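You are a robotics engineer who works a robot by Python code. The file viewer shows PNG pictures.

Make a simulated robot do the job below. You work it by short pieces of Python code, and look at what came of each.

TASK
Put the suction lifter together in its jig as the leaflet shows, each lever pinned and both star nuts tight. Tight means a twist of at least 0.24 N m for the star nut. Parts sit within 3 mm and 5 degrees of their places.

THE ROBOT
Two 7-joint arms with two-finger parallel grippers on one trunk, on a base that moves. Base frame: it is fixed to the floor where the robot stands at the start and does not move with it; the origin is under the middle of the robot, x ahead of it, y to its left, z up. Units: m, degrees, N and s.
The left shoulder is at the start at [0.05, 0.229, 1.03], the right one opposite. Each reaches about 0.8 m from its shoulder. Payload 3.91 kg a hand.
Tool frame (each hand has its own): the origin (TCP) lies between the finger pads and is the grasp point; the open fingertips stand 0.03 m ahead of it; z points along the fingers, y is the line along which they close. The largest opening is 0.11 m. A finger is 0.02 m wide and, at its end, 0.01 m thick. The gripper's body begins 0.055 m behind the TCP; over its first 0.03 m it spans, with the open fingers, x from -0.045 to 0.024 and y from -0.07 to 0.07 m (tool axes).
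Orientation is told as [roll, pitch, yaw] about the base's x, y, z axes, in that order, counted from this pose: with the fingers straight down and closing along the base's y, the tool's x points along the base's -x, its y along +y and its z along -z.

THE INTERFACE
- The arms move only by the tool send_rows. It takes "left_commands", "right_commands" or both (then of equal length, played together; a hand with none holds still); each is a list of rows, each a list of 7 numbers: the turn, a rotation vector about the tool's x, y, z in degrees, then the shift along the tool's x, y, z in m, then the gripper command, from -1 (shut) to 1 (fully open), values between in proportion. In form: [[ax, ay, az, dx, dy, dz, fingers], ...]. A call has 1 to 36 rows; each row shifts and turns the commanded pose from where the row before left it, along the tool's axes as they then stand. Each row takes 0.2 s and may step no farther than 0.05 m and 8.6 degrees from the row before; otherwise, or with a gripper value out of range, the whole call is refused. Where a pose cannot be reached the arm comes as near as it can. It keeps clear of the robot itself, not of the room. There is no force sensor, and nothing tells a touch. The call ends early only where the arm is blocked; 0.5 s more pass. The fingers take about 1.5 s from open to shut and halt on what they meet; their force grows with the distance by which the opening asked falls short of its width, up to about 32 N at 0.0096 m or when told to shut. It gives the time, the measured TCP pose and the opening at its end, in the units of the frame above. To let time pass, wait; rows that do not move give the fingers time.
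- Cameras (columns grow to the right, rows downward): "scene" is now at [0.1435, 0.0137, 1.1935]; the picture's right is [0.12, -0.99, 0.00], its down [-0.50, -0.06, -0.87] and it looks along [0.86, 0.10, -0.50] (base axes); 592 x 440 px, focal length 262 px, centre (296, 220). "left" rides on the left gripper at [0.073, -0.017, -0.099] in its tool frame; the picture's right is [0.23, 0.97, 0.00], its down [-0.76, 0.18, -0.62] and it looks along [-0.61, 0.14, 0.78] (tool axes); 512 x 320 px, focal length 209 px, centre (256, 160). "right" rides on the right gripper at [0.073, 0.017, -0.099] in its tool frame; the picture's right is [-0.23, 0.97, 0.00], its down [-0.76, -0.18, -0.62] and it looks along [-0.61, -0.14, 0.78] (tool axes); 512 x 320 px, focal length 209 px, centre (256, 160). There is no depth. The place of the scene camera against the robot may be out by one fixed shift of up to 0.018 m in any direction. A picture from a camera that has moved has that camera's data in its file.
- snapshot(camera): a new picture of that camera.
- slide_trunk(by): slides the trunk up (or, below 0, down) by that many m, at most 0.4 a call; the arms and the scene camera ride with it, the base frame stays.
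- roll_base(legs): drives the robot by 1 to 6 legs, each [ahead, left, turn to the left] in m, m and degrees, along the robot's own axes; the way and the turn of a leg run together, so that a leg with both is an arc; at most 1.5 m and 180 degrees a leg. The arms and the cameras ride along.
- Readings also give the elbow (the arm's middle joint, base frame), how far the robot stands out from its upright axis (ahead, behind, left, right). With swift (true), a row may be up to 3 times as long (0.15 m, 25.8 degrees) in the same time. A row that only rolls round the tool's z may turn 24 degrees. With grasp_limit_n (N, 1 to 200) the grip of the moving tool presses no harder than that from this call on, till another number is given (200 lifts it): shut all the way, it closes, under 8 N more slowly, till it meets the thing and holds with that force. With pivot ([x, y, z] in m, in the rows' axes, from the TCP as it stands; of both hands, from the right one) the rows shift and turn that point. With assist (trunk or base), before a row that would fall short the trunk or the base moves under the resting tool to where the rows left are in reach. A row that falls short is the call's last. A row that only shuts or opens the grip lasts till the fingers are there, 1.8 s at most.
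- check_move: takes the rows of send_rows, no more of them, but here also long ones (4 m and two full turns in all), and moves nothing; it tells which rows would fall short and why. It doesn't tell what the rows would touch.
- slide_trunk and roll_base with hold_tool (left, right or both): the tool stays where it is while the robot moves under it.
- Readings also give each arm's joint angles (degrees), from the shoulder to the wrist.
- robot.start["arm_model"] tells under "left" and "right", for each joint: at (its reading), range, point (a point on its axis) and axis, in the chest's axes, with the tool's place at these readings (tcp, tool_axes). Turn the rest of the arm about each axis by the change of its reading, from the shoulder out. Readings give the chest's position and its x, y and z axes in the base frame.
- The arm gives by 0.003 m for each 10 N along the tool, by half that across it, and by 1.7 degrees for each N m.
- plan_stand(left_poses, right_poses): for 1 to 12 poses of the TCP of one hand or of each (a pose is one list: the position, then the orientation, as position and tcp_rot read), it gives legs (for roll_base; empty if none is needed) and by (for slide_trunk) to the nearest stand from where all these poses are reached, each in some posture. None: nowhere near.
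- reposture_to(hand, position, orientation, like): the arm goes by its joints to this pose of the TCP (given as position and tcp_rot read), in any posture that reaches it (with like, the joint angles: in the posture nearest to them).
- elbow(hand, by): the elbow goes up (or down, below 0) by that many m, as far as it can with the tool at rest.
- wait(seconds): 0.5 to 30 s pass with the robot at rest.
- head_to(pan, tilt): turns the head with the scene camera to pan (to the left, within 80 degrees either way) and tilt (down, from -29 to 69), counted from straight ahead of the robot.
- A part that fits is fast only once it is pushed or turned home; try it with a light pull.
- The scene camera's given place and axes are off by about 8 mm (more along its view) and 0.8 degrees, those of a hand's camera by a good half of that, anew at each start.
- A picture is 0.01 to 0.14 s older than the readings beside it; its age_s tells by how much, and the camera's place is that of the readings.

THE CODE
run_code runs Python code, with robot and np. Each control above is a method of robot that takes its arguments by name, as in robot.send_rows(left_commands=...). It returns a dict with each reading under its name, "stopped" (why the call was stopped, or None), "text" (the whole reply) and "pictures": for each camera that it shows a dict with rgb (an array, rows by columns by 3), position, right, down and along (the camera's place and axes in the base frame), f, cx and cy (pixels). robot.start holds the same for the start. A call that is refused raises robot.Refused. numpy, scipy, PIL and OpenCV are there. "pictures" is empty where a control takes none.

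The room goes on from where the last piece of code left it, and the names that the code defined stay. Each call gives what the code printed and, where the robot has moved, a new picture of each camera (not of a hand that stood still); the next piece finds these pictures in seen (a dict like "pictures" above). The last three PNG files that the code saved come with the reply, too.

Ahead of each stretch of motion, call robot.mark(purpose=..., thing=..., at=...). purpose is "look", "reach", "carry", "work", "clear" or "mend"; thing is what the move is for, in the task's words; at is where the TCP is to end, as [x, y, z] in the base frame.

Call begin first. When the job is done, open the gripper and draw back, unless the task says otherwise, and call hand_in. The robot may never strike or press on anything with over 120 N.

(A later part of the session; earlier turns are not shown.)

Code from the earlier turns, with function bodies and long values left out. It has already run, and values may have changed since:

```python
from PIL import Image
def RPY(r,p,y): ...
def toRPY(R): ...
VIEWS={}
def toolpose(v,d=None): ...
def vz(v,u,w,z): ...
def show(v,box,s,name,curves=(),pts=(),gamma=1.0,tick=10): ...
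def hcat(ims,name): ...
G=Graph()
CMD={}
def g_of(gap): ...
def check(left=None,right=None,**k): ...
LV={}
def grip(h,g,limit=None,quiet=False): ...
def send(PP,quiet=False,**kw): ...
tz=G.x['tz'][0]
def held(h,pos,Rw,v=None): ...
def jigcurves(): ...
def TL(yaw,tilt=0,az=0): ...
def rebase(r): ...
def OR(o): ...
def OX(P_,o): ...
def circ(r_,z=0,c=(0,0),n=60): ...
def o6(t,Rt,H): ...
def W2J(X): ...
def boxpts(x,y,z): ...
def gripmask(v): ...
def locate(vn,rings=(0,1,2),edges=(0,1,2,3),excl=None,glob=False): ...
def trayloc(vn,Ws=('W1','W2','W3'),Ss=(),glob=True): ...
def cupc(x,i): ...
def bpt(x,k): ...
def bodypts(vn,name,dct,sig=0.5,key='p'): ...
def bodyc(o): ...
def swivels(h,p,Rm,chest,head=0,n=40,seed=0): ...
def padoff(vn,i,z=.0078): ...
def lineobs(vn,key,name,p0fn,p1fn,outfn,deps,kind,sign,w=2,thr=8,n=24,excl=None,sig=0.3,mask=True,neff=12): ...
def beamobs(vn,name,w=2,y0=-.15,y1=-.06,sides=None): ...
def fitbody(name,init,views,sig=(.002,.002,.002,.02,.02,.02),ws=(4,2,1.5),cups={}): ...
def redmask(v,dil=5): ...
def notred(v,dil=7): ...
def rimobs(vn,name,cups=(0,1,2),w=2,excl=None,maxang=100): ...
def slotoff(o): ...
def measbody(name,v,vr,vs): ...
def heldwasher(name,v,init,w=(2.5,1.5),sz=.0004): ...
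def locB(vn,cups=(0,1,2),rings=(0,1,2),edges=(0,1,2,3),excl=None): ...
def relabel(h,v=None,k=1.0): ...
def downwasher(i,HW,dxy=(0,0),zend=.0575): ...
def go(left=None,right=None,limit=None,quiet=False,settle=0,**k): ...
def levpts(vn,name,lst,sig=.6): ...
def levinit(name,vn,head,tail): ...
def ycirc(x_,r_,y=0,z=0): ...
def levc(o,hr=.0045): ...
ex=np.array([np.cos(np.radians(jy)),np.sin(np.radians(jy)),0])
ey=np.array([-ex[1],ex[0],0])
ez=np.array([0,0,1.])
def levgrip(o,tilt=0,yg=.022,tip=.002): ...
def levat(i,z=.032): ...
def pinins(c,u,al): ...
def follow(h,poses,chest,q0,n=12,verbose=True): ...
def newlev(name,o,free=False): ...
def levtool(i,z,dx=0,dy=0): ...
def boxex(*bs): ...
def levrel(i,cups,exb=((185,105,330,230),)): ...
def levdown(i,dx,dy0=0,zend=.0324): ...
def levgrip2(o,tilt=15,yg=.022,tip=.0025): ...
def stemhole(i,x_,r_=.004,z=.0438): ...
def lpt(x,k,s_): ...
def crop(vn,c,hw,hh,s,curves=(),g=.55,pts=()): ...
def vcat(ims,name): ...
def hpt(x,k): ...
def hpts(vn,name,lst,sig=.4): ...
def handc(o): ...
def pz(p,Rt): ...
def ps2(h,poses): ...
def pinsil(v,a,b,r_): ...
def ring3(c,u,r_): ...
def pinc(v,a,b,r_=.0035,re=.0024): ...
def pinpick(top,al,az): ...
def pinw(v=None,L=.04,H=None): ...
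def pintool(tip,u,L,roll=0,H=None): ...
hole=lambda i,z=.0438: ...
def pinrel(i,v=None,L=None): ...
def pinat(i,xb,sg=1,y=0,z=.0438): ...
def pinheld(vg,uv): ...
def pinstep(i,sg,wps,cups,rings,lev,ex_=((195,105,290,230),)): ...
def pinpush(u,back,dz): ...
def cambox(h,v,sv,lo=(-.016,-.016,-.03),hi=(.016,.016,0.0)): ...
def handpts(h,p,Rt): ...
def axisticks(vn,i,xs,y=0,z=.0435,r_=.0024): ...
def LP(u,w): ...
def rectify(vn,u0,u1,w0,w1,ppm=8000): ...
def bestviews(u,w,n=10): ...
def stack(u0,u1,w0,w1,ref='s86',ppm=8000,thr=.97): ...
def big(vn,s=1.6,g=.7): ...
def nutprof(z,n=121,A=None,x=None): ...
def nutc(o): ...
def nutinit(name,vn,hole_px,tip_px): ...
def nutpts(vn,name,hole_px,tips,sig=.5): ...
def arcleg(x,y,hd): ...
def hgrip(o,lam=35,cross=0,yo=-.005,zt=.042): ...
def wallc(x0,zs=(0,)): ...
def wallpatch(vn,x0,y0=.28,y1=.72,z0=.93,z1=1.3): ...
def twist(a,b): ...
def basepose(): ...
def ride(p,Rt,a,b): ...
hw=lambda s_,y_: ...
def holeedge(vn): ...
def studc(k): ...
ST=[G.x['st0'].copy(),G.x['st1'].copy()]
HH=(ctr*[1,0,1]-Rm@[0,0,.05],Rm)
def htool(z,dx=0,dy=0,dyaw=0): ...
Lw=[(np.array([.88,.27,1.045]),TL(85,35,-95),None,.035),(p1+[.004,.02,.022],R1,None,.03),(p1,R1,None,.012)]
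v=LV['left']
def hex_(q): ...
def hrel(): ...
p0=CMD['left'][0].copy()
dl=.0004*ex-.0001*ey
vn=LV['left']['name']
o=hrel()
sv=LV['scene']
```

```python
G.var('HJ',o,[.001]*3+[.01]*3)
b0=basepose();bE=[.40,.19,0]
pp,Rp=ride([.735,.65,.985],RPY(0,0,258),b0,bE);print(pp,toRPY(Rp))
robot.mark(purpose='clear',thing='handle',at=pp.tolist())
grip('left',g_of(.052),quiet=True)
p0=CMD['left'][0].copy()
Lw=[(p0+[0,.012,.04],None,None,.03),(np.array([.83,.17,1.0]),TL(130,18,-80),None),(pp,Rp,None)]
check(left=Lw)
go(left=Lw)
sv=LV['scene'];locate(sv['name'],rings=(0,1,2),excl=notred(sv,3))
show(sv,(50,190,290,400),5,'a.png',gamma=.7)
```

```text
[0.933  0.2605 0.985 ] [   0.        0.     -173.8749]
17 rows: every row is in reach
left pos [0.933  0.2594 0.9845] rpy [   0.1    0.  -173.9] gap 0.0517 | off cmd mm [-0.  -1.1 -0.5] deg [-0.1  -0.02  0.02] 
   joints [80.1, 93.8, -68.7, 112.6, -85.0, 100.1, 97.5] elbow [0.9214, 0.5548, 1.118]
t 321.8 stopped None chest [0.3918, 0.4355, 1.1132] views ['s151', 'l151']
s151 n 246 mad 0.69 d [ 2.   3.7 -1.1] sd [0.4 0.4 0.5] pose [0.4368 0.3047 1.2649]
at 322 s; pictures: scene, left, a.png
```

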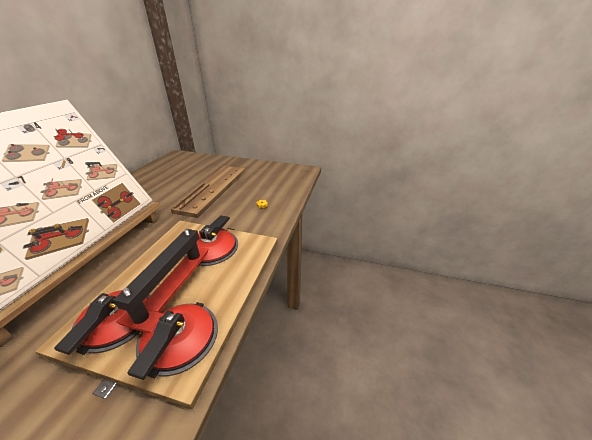

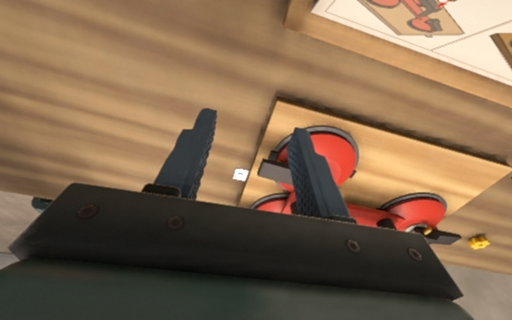

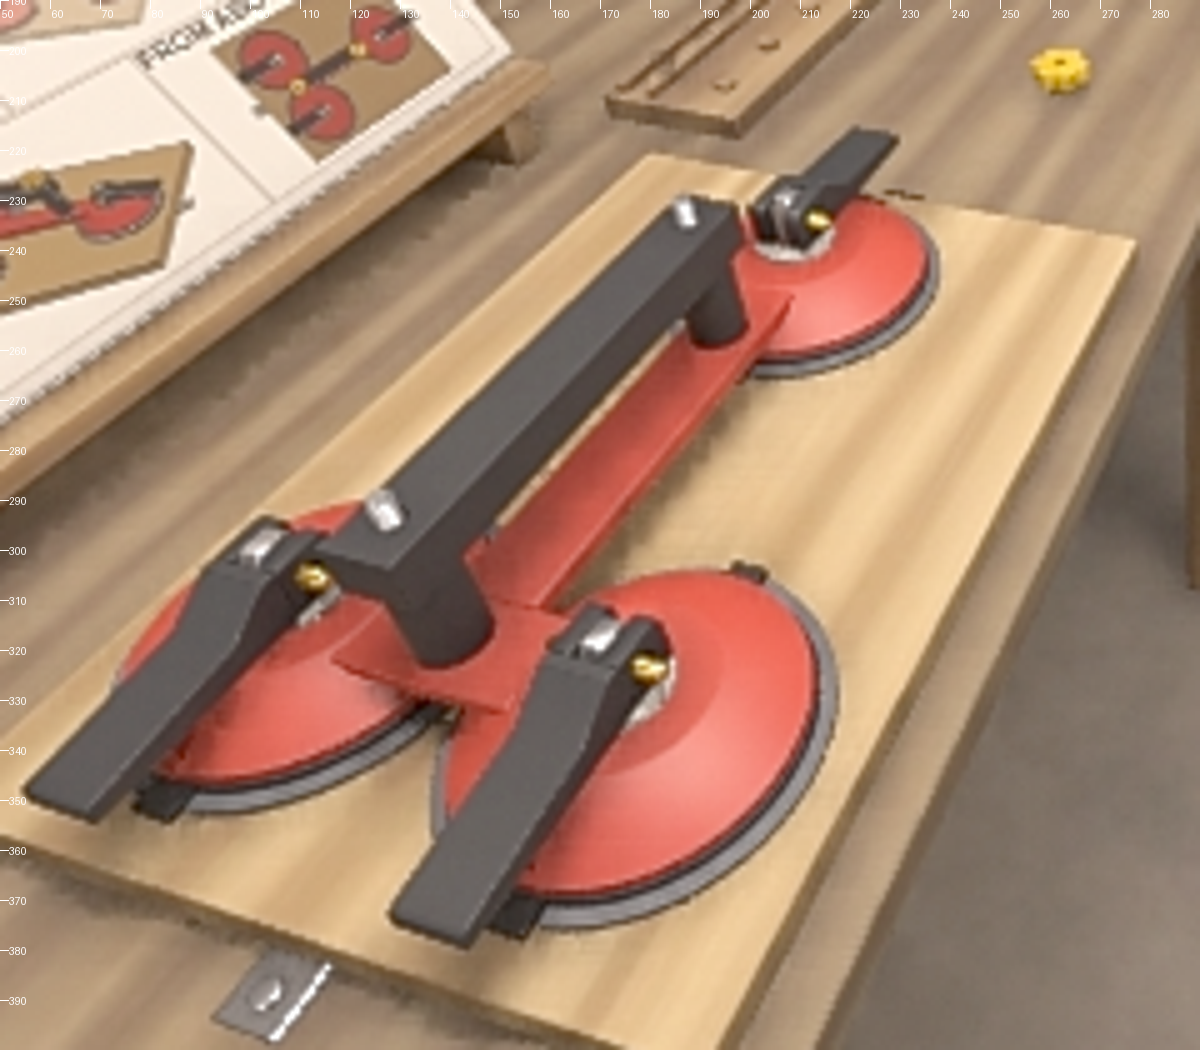

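```python
robot.mark(purpose='reach',thing='star nut',at=[.7561,-.3276,.856])
r=robot.roll_base(legs=[twist(basepose(),bE)]);print(r['stopped']);rebase(r);print(basepose())
hcat([crop(LV['right']['name'],G.x['NR'][:3]+[0,0,.012],40,40,9,nutc(G.x['NR']),g=1),crop(LV['left']['name'],G.x['NL'][:3]+[0,0,.012],40,40,9,nutc(G.x['NL']),g=1)],'a.png')
```

```text
None
left pos [0.7354 0.6482 0.9849] rpy [   0.2    0.2 -102.4] gap 0.0517 | off cmd mm [0. 0. 0.] deg [0. 0. 0.] 
   joints [80.1, 93.8, -68.7, 112.7, -85.0, 100.1, 97.4] elbow [0.4498, 0.728, 1.1189]
right pos [ 0.7298 -0.2922  0.9997] rpy [  0.    0.1 -48.1] gap 0.0519 | off cmd mm [0. 0. 0.] deg [0. 0. 0.] 
   joints [122.9, 94.3, -106.4, 109.3, -86.6, 106.3, -116.3] elbow [0.4476, -0.3499, 1.1046]
t 325.4 stopped None chest [0.3985, 0.1888, 1.1122] views ['s152', 'l152', 'r152']
[0.4, 0.1884, -0.2]
[0.3985, 0.1888, -0.2406408589933508]
at 325 s; pictures: scene, right, left, a.png
```

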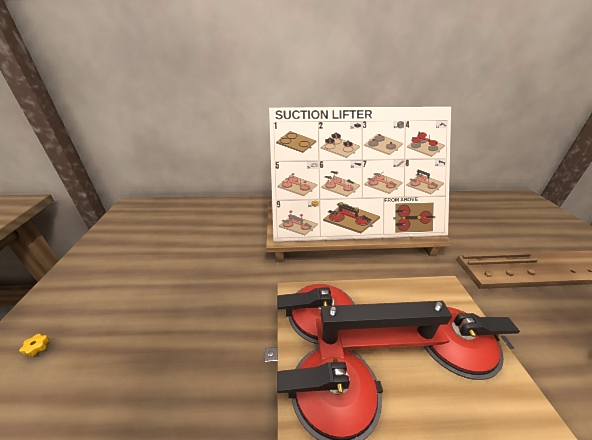

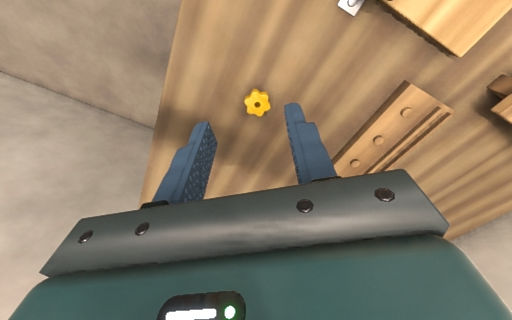

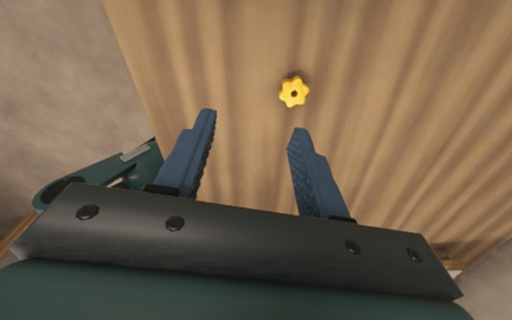

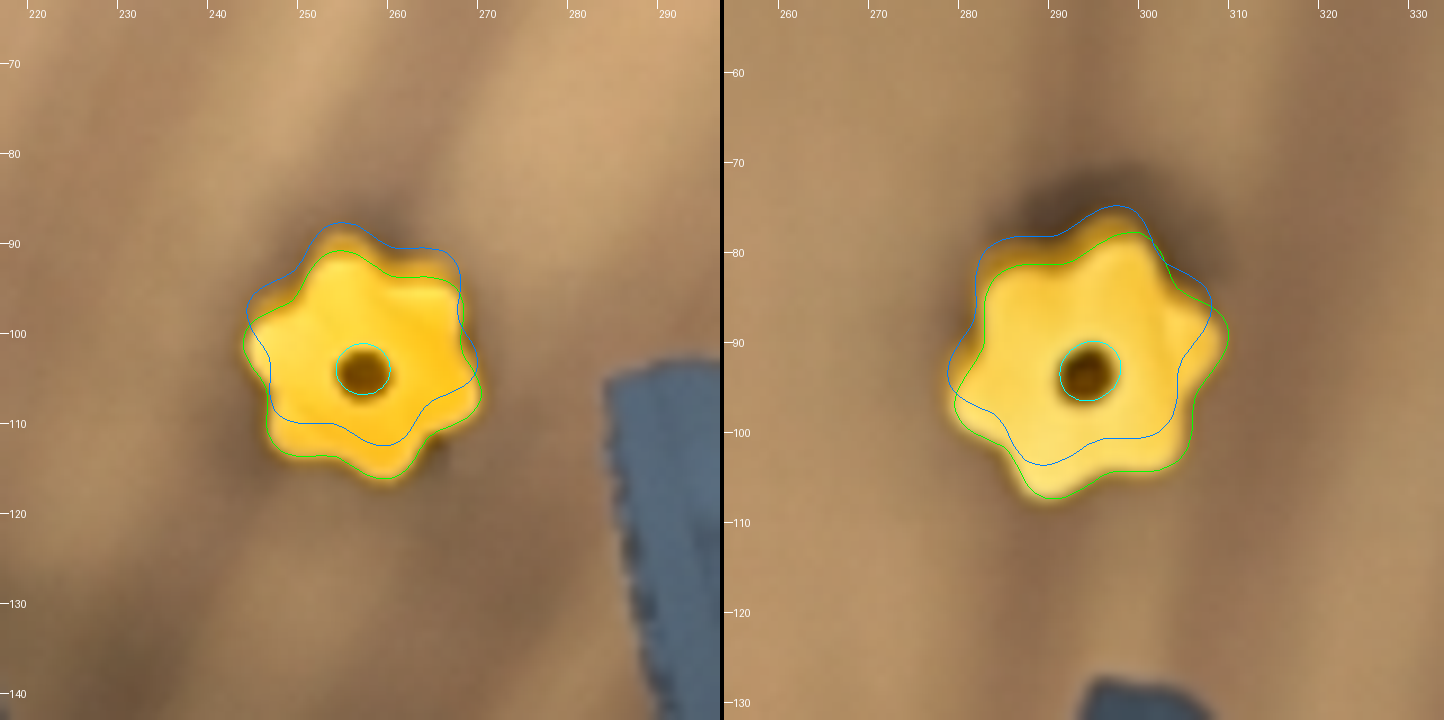

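```python
o=G.x['NR'];RN=RPY(0,0,np.degrees(o[5])+60);pN=np.r_[o[:2],tz+.0355]
go(right=[(pN+[-.004,.005,.05],RN,None),(pN+[0,0,.02],RN,None,.025),(pN,RN,None,.015)],settle=2)
print(held('right',o[:3],OR(o))[0])
show(LV['right'],(190,80,310,180),9,'a.png',nutc(o),gamma=1)
```

```text
right pos [ 0.7562 -0.3273  0.8559] rpy [  0.    0.1 -48.1] gap 0.0519 | off cmd mm [0.1 0.3 0.8] deg [ 0.1   0.08 -0.29] 
   joints [105.8, 91.1, -117.5, 99.2, -92.1, 78.6, -123.7] elbow [0.4634, -0.3504, 1.1052]
t 327.2 stopped None chest [0.3986, 0.1888, 1.1122] views ['s153', 'r153']
[-0.0002 -0.0002  0.0363]
at 327 s; pictures: scene, right, a.png
```

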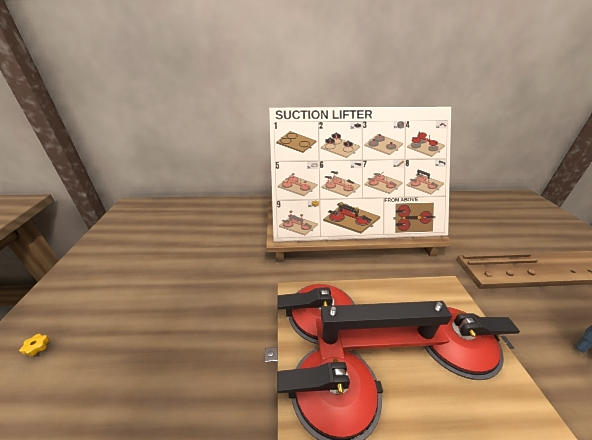

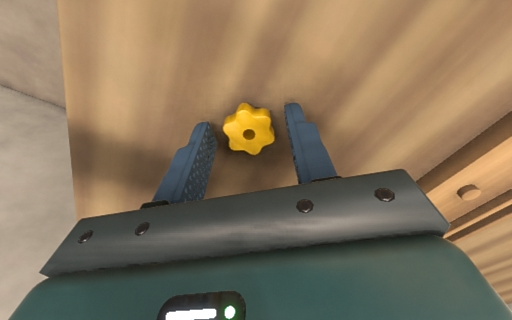

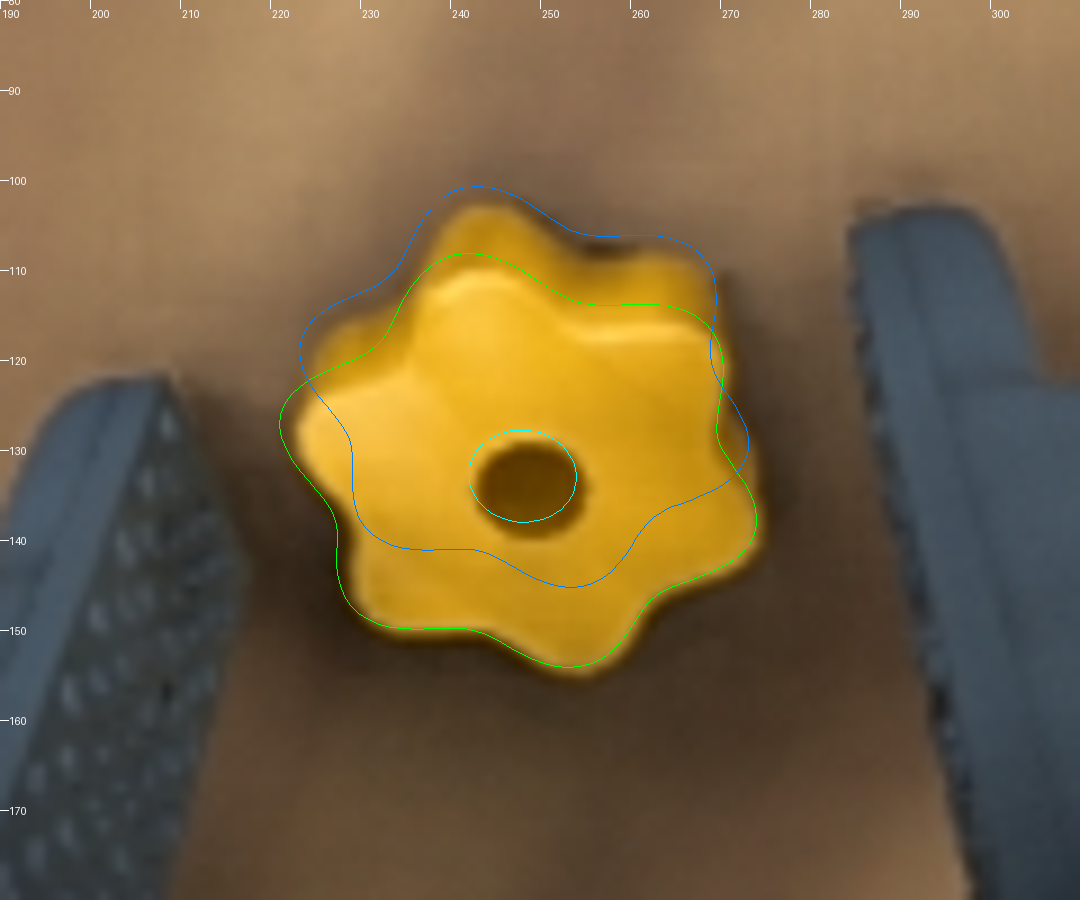

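```python
import inspect
print(LV['right']['name'] if 'name' in LV['right'] else list(LV['right'].keys()))
print(list(VIEWS)[-12:])
print(G.x['nutd'],G.x['NR'],G.x['NL'])
Image.fromarray(LV['right']['rgb']).resize((1024,640),Image.BICUBIC).save('a.png')
Image.fromarray(LV['scene']['rgb']).resize((1184,880),Image.BICUBIC).save('b.png')
Image.fromarray(LV['left']['rgb']).resize((1024,640),Image.BICUBIC).save('c.png')
```

```text
r153
['s147', 'l148', 's148', 'l149', 's149', 'l151', 's151', 'l152', 'r152', 's152', 'r153', 's153']
[0.0182 0.0148 0.0162 0.005 ] [ 0.7561 -0.3276  0.8196  0.0001 -0.0001 -1.882 ] [ 0.7835  0.6302  0.8196  0.0001  0.     -2.8277]
at 327 s; pictures: a.png, b.png, c.png
```

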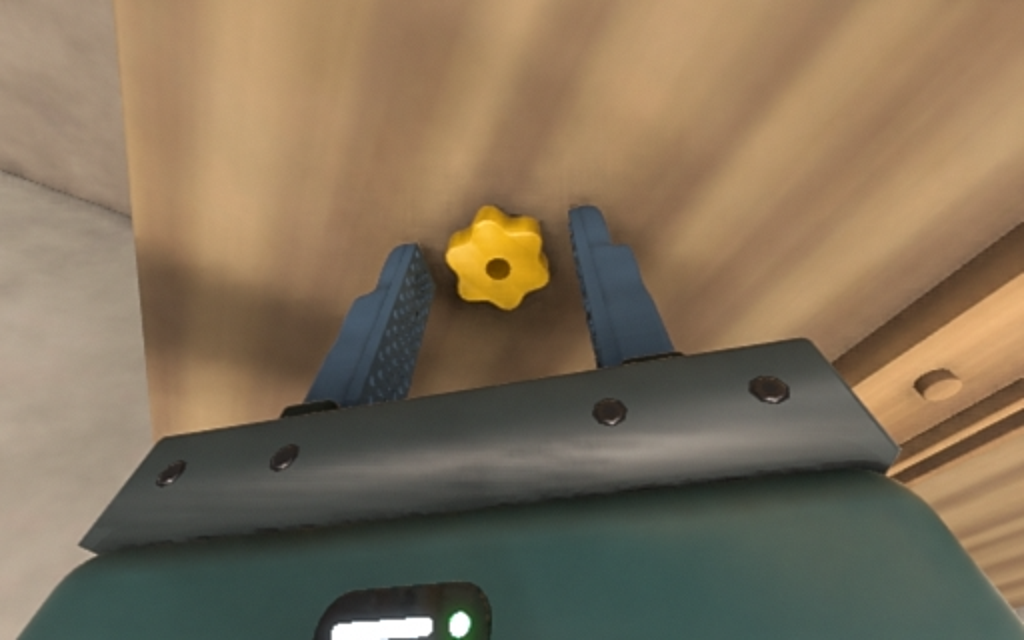

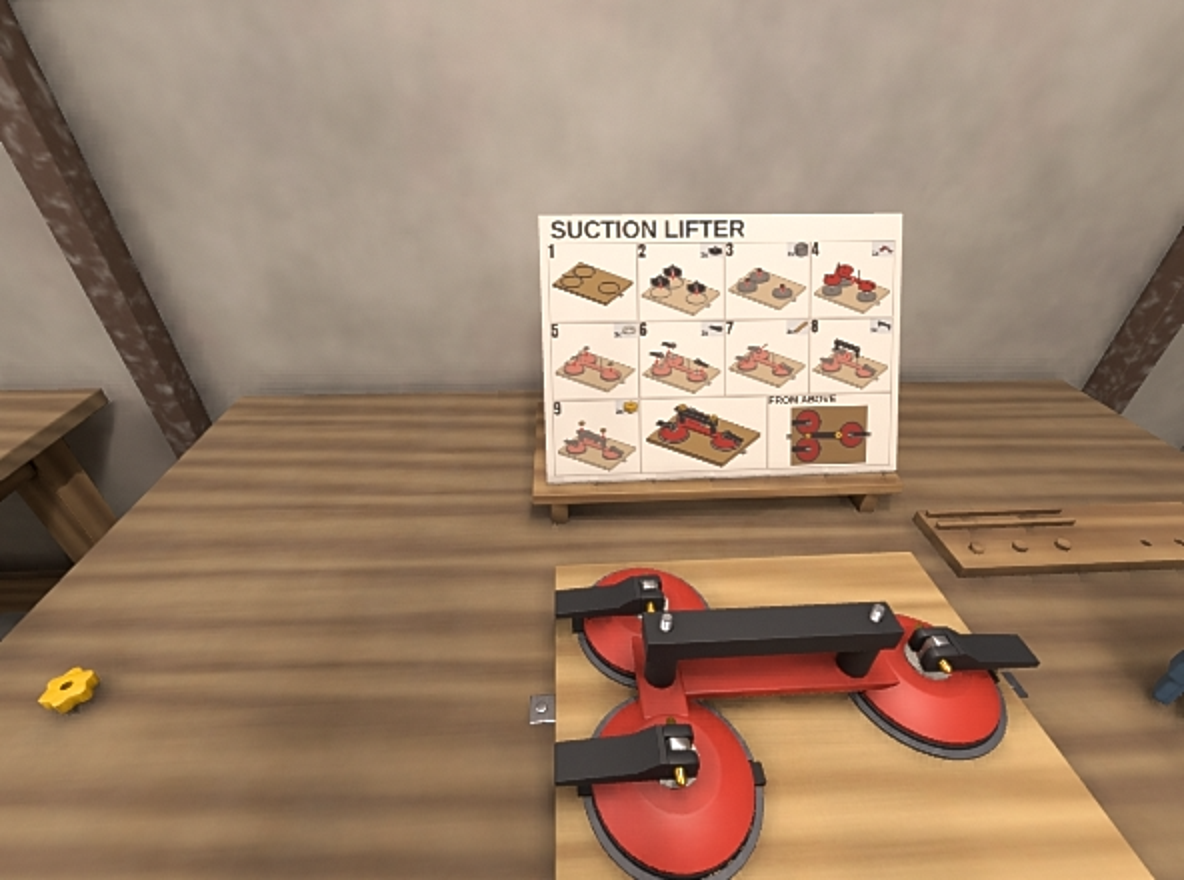

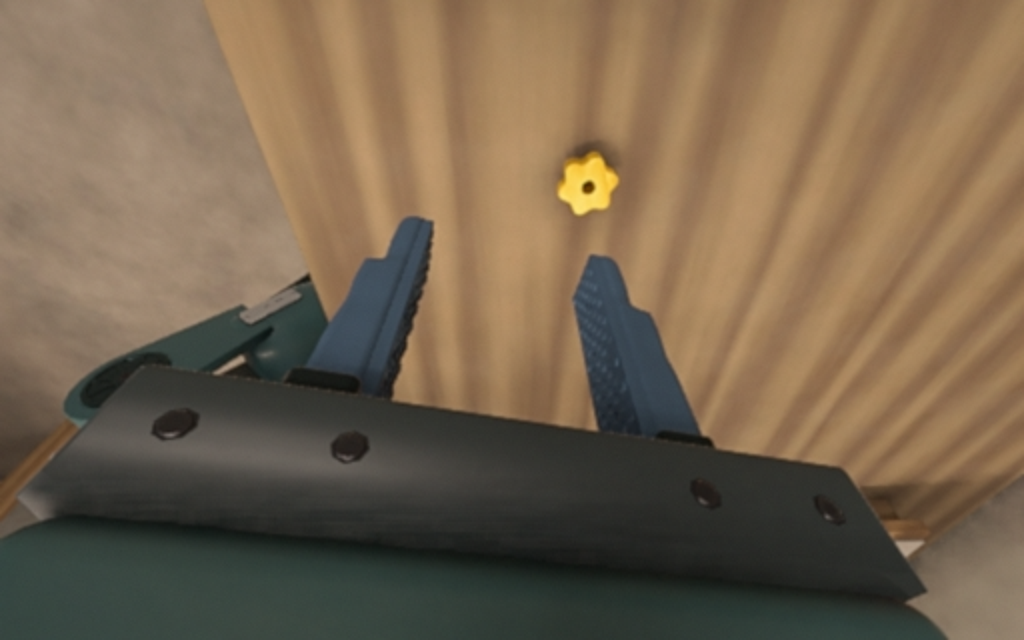

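```python
v=VIEWS['r153']
c=vz(v,249.0,134.4,tz+0.0162);print(c)
t,Rt=toolpose(v);print(t,Rt.T@(c-t))
def fing(v,gap,zs=(0.02,0.03)):
    t,Rt=toolpose(v);cs=[]
    for s in(-1,1):
        P=np.array([[-.01,s*gap/2,0],[-.01,s*gap/2,.03],[.01,s*gap/2,.03],[.01,s*gap/2,0]])
        cs.append((t+P@Rt.T,3))
    return cs
o=G.x['NR'].copy();o[:2]=c[:2]
im=crop('r153',c,55,45,9,nutc(o)+fing(v,.0519),g=.8);im.save('a.png')
```

```text
[ 0.7572 -0.3283  0.8358]
[ 0.7562 -0.3273  0.8559] [-0.0014  0.0001  0.0201]
at 327 s; pictures: a.png
```

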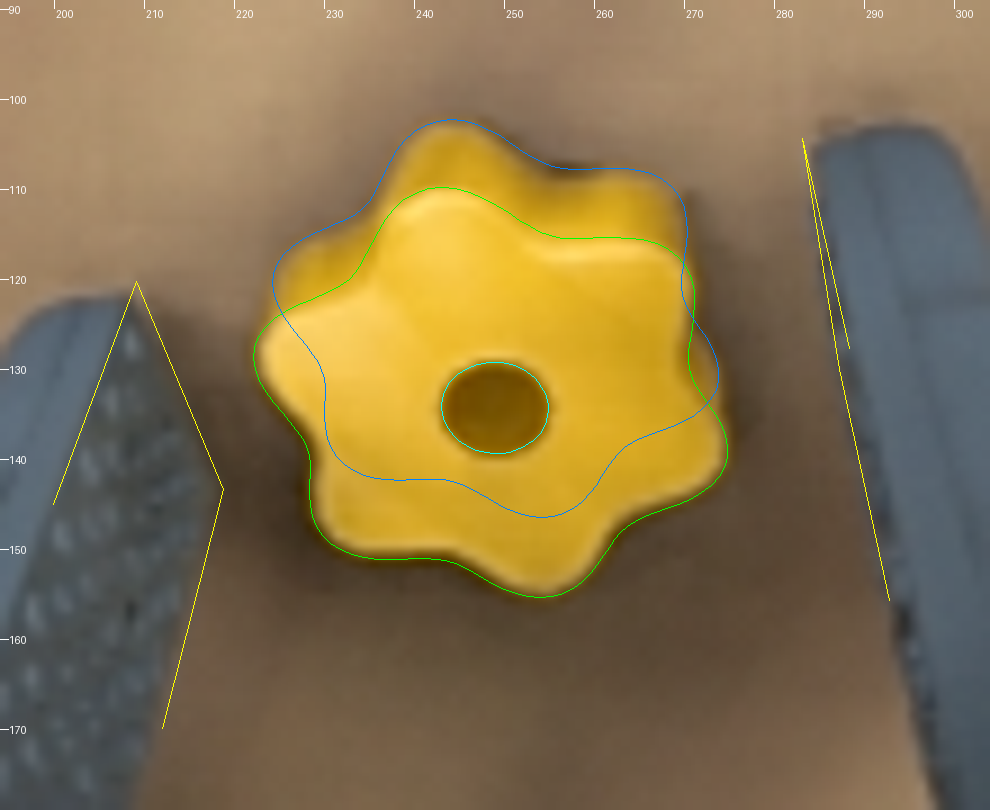

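```python
p=CMD['right'][0]+CMD['right'][1]@np.array([-.0012,0,0]);R=CMD['right'][1]
robot.mark(purpose='reach',thing='star nut',at=[float(x) for x in p])
r=send({'right':[(p,R,g_of(.045)),(p,R,-1),(p,R,-1),(p,R,-1)]},grasp_limit_n=25)
v=LV['right']
im=crop(v['name'],c,55,45,9,fing(v,r['right_finger_gap']),g=.8);im.save('a.png')
```

```text
right pos [ 0.757  -0.3276  0.8555] rpy [  0.1   0.  -47.8] gap 0.0294 | off cmd mm [0.  0.9 0.4] deg [ 0.11 -0.08  0.02] 
   joints [105.8, 90.8, -117.5, 99.0, -92.0, 78.5, -124.0] elbow [0.4618, -0.3522, 1.1071]
t 329.1 stopped None chest [0.3986, 0.1888, 1.1122] views ['s154', 'r154']
at 329 s; pictures: scene, right, a.png
```

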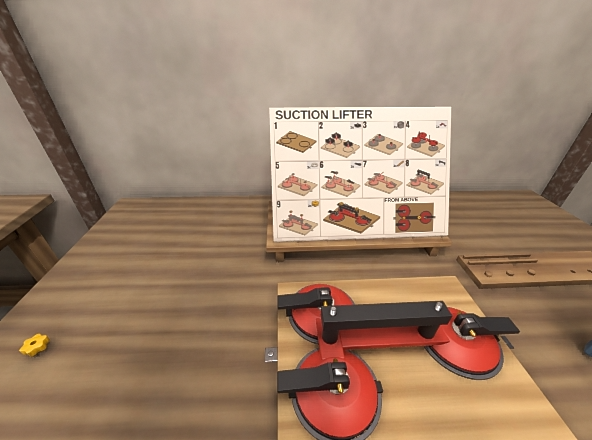

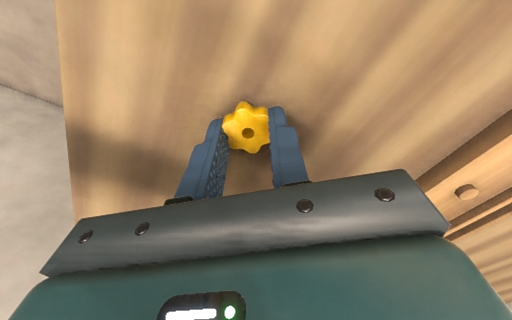

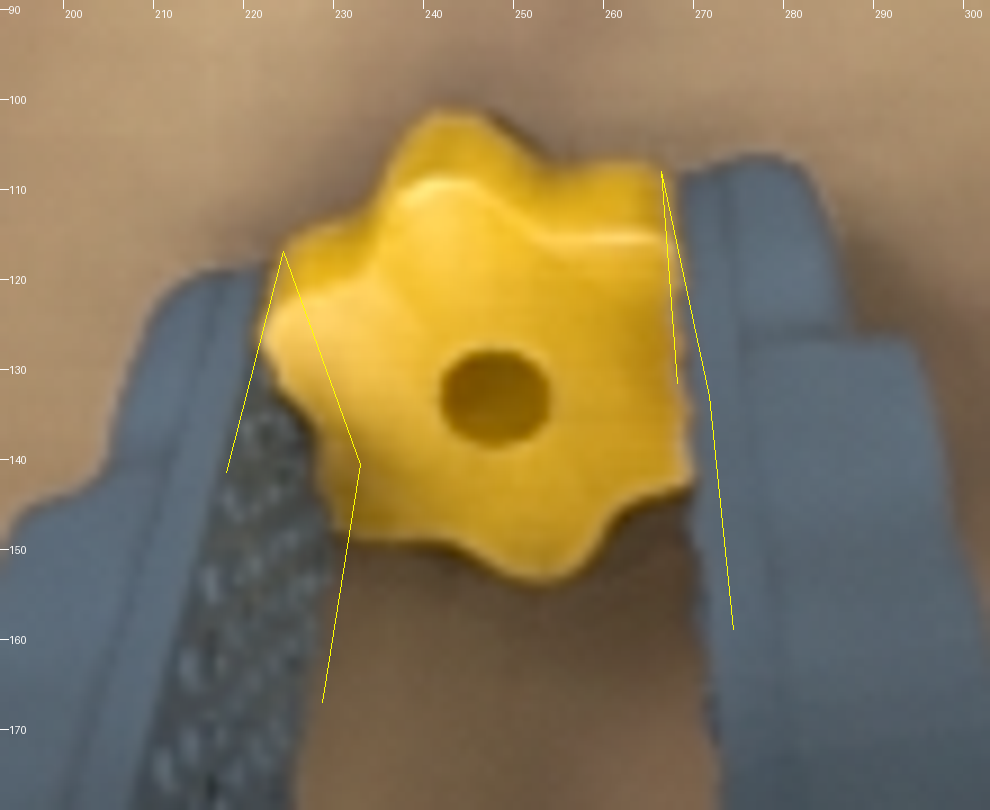

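```python
v=VIEWS['r154'];c=vz(v,248.0,133.2,tz+0.0162);t,Rt=toolpose(v);hN=Rt.T@(c-t);print(hN)
RS=RPY(0,0,50) if RPY.__code__.co_argcount==3 else RPY([0,0,50])
p0=CMD['right'][0].copy()
pA=np.array([ST[1][0],ST[1][1],1.025])
W=[(p0+[0,0,.03],CMD['right'][1],-1,.6),(np.array([.765,-.22,.99]),RPY(0,0,-10) if RPY.__code__.co_argcount==3 else RPY([0,0,-10]),-1),(pA,RS,-1)]
check(right=W)
```

```text
[-0.0001 -0.0003  0.0197]
15 rows: every row is in reach
at 329 s; pictures: scene
```

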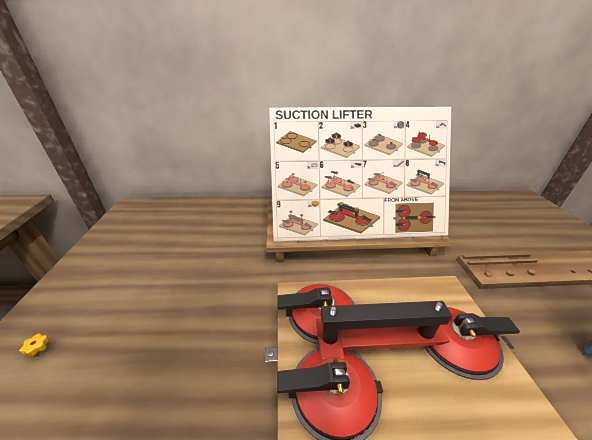

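```python
RS=RPY(0,0,42)
W=[(p0+[0,0,.03],CMD['right'][1],-1,.02),(np.array([.768,-.22,.99]),RPY(0,0,-8),-1),(pA,RS,-1)]
check(right=W)
robot.mark(purpose='carry',thing='star nut',at=[float(ST[1][0]),float(ST[1][1]),0.972])
r=go(right=W,settle=2)
print(r['text'])
```

```text
15 rows: every row is in reach
right pos [ 0.7827 -0.0259  1.0254] rpy [ 0.2 -0.1 42.1] gap 0.0294 | off cmd mm [-1.   0.2  0.4] deg [0.25 0.04 0.13] 
   joints [117.2, 54.5, -102.0, 117.7, -71.3, 91.8, -160.4] elbow [0.6219, -0.2838, 1.2008]
t 332.7 stopped None chest [0.4005, 0.19, 1.1136] views ['s155', 'r155']
t: 332.7
left_position: [0.7356, 0.6481, 0.9852]
left_tcp_rot: [0.3, 0.2, -102.4]
left_finger_gap: 0.0517
left_joint angles: [80.1, 93.9, -69.0, 112.8, -85.1, 99.8, 97.4]
left_elbow: [0.4521, 0.7283, 1.121]
right_position: [0.7827, -0.0261, 1.0261]
right_tcp_rot: [0.2, -0.1, 42.1]
right_finger_gap: 0.0294
right_joint angles: [117.2, 54.5, -102.0, 117.7, -71.3, 91.8, -160.4]
right_elbow: [0.6219, -0.2838, 1.2008]
right joints allow a turn about the tool's z of: [340.0, -10.0]
trunk travel left (down, up): [-0.332, 0.171]
robot x, y, heading: [0.4001, 0.1883, -0.2]
stands out: [0.439, 0.295, 0.597, 0.534]
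chest position: [0.4005, 0.19, 1.1136]
chest axes: [[1.0, -0.0039, 0.0], [0.0039, 1.0, 0.0001], [0.0, -0.0001, 1.0]]
head pan, tilt: [-0.1, 35.0]
at 333 s; pictures: scene, right
```

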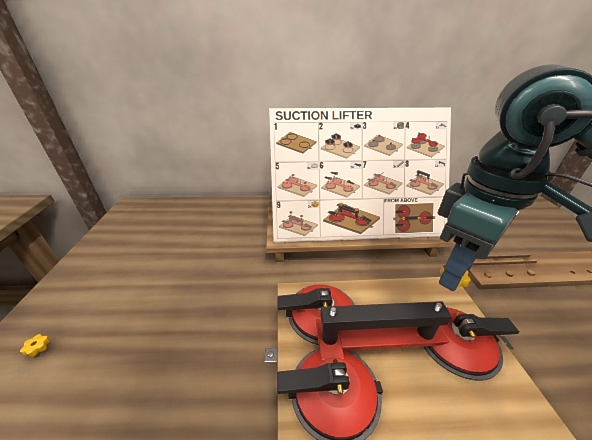

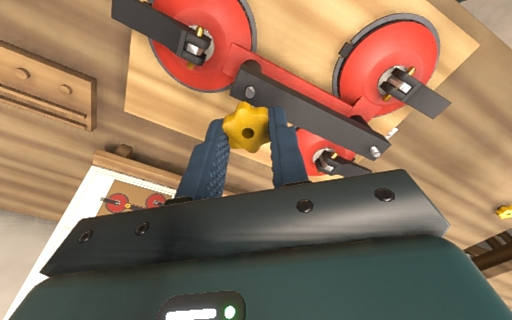

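```python
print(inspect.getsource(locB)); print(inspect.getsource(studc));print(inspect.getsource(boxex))
v=VIEWS['r155'];t,Rt=toolpose(v)
def nutin(v,h,zt=None):
    t,Rt=toolpose(v)
    P=lambda z:nutprof(0)*[1,1,0]+[h[0],h[1],h[2]+z]
    return [(t+P(0)@Rt.T,0),(t+P(.010)@Rt.T,4),(t+(circ(.004,0)+h)@Rt.T,2),(t+(circ(.008,.016)+h)@Rt.T,3)]
a=crop('r155',ST[1],22,22,11,studc(1),g=.7);b=crop('r155',ST[0],22,22,11,studc(0),g=.7)
c_=crop('r155',t+Rt@hN,33,33,7.33,nutin(v,hN),g=.9)
hcat([a,b,c_]).save('a.png')
crop('s155',t+Rt@hN+[0,0,-.035],35,35,12,nutin(v,hN)+studc(1),g=.7).save('b.png')
```

```text
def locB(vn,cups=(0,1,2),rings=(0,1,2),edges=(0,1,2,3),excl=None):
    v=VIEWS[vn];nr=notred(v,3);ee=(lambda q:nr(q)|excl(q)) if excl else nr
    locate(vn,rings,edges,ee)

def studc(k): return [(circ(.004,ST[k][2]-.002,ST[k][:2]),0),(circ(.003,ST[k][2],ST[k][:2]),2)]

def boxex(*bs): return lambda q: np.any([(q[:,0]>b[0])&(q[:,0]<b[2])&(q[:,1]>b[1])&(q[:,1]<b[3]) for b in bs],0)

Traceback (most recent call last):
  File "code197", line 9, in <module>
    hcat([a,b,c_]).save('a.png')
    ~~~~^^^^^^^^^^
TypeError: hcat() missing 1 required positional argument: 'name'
at 333 s; pictures: none, as the robot has not moved
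```

```python
hcat([a,b,c_],'a.png')
crop('s155',t+Rt@hN+[0,0,-.035],35,35,12,nutin(v,hN)+studc(1),g=.7).save('b.png')
```

```text
at 333 s; pictures: a.png, b.png
```

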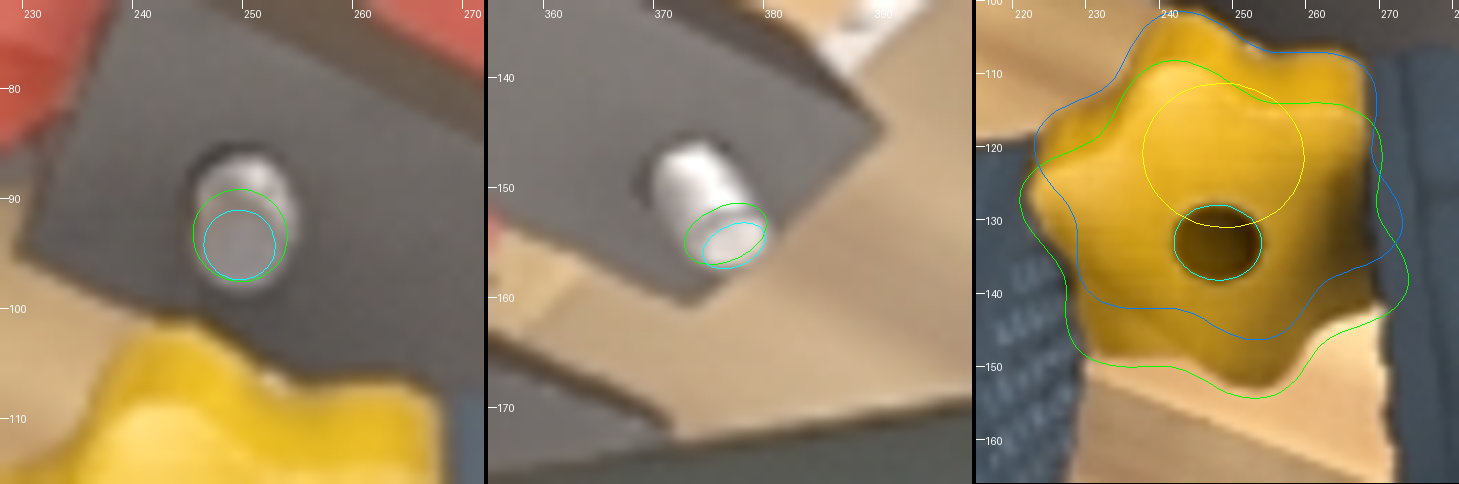

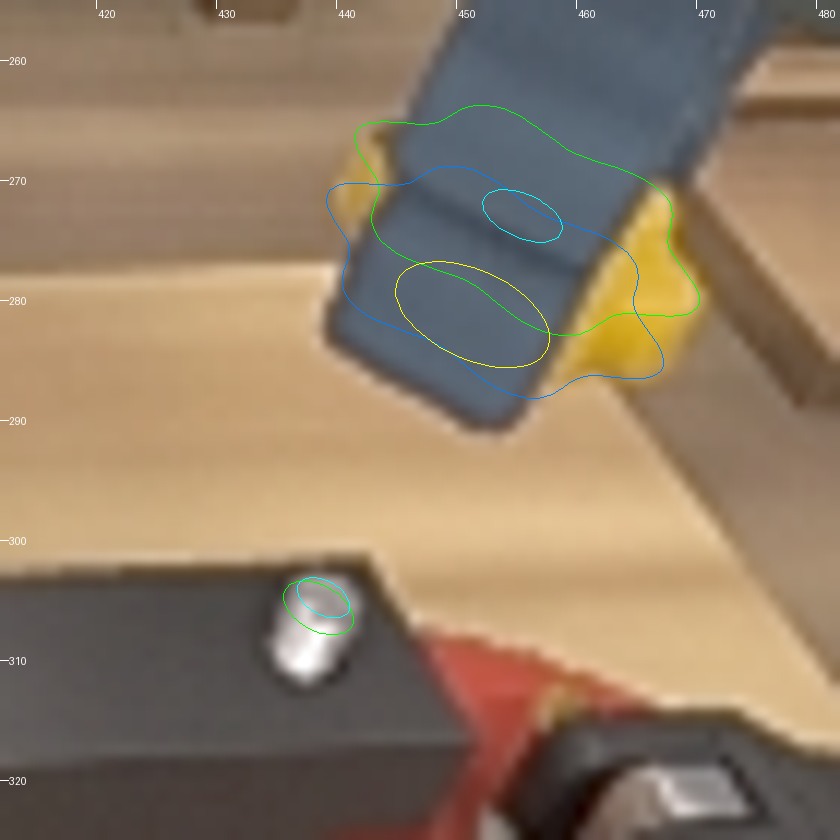

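```python
S1=vz(VIEWS['r155'],250.0,94.4,ST[1][2]);print(S1)
RS=RPY(-.1,0,42)
pB=np.array([S1[0],S1[1],0.9755])-RS@np.array([hN[0],hN[1],0])+[.0004,0,0]
r=go(right=[(pB,RS,-1,.02)],settle=2)
v=LV['right'];t,Rt=toolpose(v);print('nut bottom',t+Rt@(hN+[0,0,.016]))
sn=LV['scene']['name']
crop(sn,ST[1],25,25,16,nutin(v,hN)+studc(1),g=.7).save('b.png')
```

```text
[ 0.7837 -0.0258  0.9372]
right pos [ 0.7827 -0.0264  0.976 ] rpy [ 0.2 -0.1 42.1] gap 0.0294 | off cmd mm [-1.2 -0.7  0.5] deg [0.28 0.14 0.1 ] 
   joints [113.0, 55.1, -106.3, 120.3, -77.3, 85.8, -159.4] elbow [0.6316, -0.2852, 1.1837]
t 334.0 stopped None chest [0.3998, 0.19, 1.1135] views ['s156', 'r156']
nut bottom [ 0.7829 -0.0264  0.9403]
at 334 s; pictures: scene, right, b.png
```

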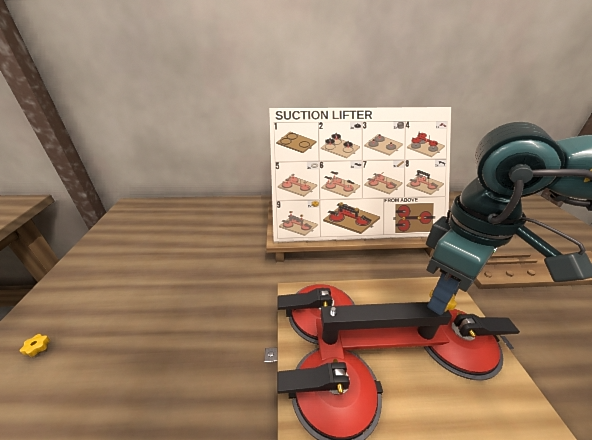

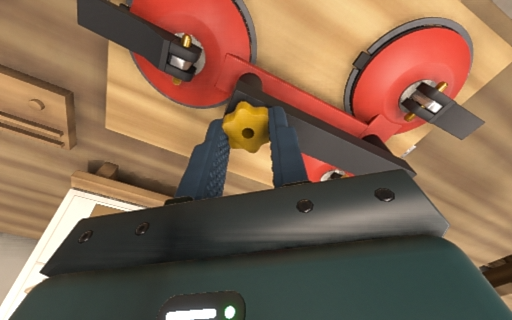

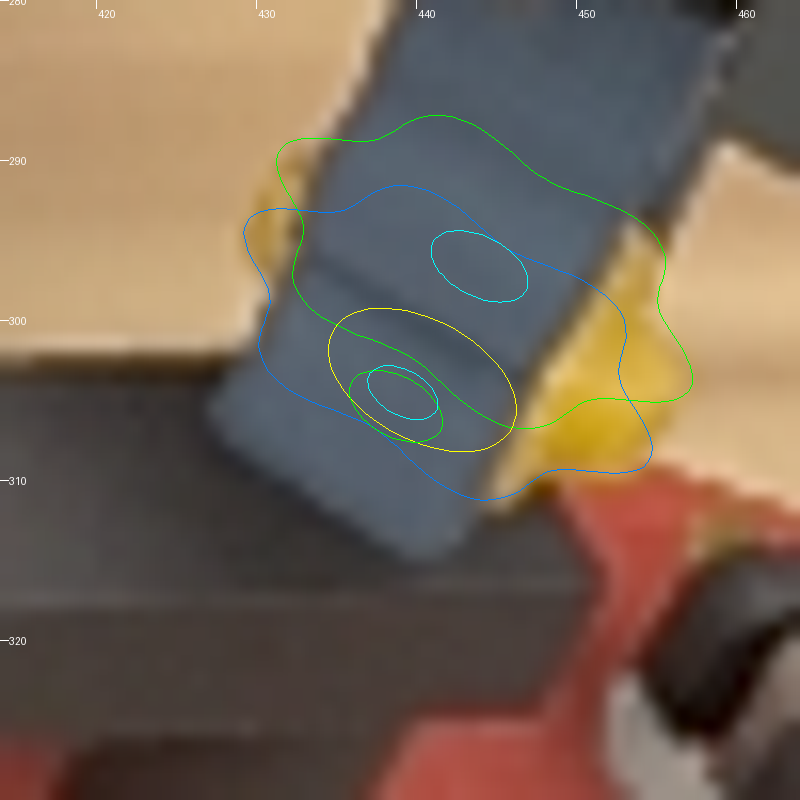

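```python
def hexcl(q):  # gripper and nut in the right camera
    return (q[:,1]>205-(q[:,0]-40)*0.13-12)|((q[:,0]>170)&(q[:,0]<315)&(q[:,1]>95))
for vn in('r155','r156'):
    locB(vn,rings=(0,1,2),excl=hexcl)
    v=VIEWS[vn];t,Rt=toolpose(v);print('nut bottom',t+Rt@(hN+[0,0,.016]))
print(vz(VIEWS['r155'],250.0,94.4,ST[1][2]))
show('r156',(60,0,500,200),3.2,'a.png',jigcurves()+handc(G.x['HJ']),gamma=.7)
```

```text
r155 n 127 mad 0.31 d [-0.5 -1.2  0.7] sd [0.2 0.2 0.1] pose [ 0.7822 -0.0271  1.0261] ('off cmd', array([-1.5, -1.1,  1.1]))
nut bottom [ 0.7824 -0.027   0.9904]
r156 n 104 mad 0.56 d [-0.4 -0.6  0. ] sd [0.2 0.1 0.1] pose [ 0.7823 -0.0269  0.976 ] ('off cmd', array([-1.6, -1.2,  0.5]))
nut bottom [ 0.7825 -0.0268  0.9403]
[ 0.7834 -0.0268  0.9372]
at 334 s; pictures: a.png
```

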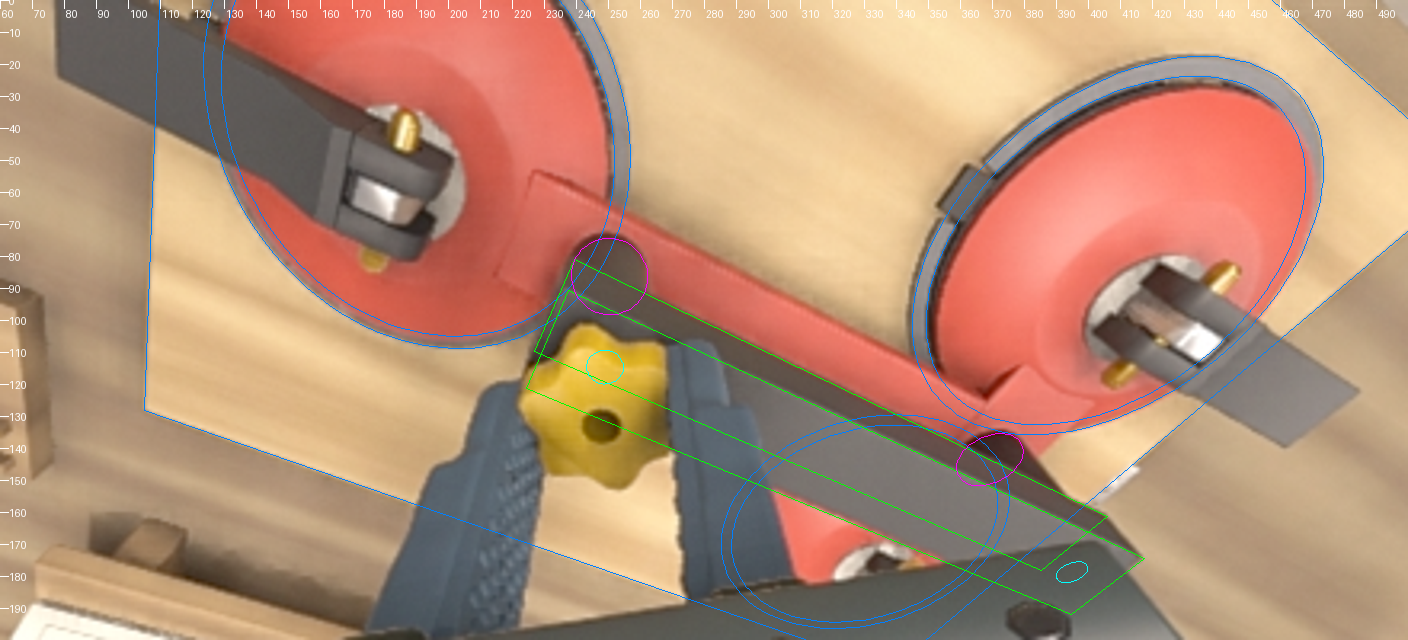

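```python
pC=pB+[.0009,0,0]
r=send({'right':[(pC+[0,0,-.0015],RS,-1),(pC+[0,0,-.004],RS,-1),(pC+[0,0,-.0065],RS,-1),(pC+[0,0,-.0065],RS,-1),(pC+[0,0,-.0065],RS,-1)]})
vn=LV['right']['name'];locB(vn,excl=hexcl)
v=VIEWS[vn];t,Rt=toolpose(v);print('nut bottom',t+Rt@(hN+[0,0,.016]))
crop(vn,t+Rt@hN,40,40,10,nutin(v,hN),g=.9).save('a.png')
```

```text
right pos [ 0.7847 -0.0256  0.9688] rpy [ 0.2  0.  42. ] gap 0.0294 | off cmd mm [-0.1  0.1 -0.2] deg [0.23 0.22 0.05] 
   joints [112.1, 54.9, -106.7, 120.1, -78.1, 85.1, -159.4] elbow [0.63, -0.2829, 1.1811]
t 335.1 stopped None chest [0.3998, 0.1899, 1.1135] views ['s157', 'r157']
r157 n 100 mad 0.51 d [-1.2 -1.6  0.4] sd [0.2 0.1 0.1] pose [ 0.7836 -0.0272  0.9692] ('off cmd', array([-1.2, -1.5,  0.2]))
nut bottom [ 0.7837 -0.0272  0.9335]
at 335 s; pictures: scene, right, a.png
```

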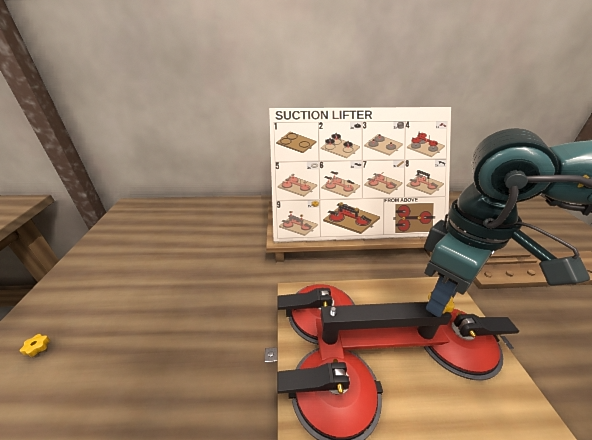

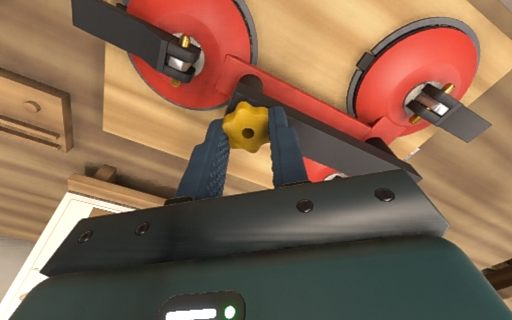

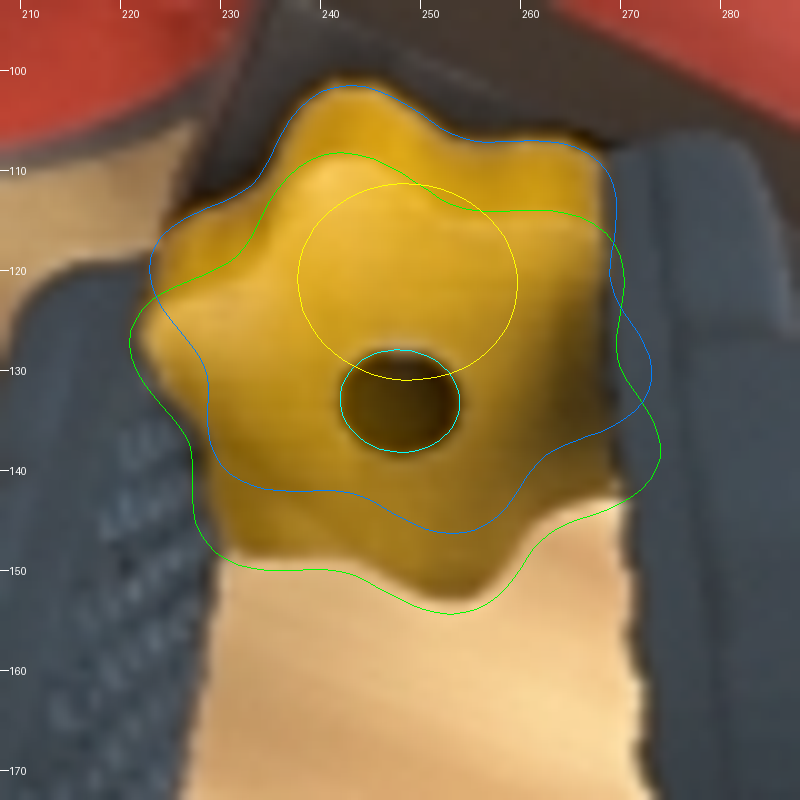

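```python
r=send({'right':[(pC+[0,0,-.008],RS,-1),(pC+[0,0,-.0095],RS,-1),(pC+[0,0,-.0095],RS,-1),(pC+[0,0,-.0095],RS,-1)]})
def rep(h='right',ex=None,H=None):
    vn=LV[h]['name'];locB(vn,excl=ex or hexcl)
    v=VIEWS[vn];t,Rt=toolpose(v);H=hN if H is None else H;print('nut bottom',t+Rt@(H+[0,0,.016]))
    return crop(vn,t+Rt@H,40,40,10,nutin(v,H),g=.9)
rep().save('a.png')
```

```text
right pos [ 0.7847 -0.0256  0.9687] rpy [ 0.2 -0.  42. ] gap 0.0294 | off cmd mm [-0.1  0.1  2.7] deg [0.23 0.19 0.05] 
   joints [112.0, 55.0, -106.6, 120.2, -78.2, 85.1, -159.4] elbow [0.6289, -0.2811, 1.1804]
t 336.1 stopped None chest [0.3995, 0.19, 1.1136] views ['s158', 'r158']
r158 n 98 mad 0.42 d [-1.1 -1.6  0.4] sd [0.2 0.1 0.1] pose [ 0.7836 -0.0272  0.9692] ('off cmd', array([-1.2, -1.5,  3.2]))
nut bottom [ 0.7838 -0.0271  0.9335]
at 336 s; pictures: scene, a.png
```

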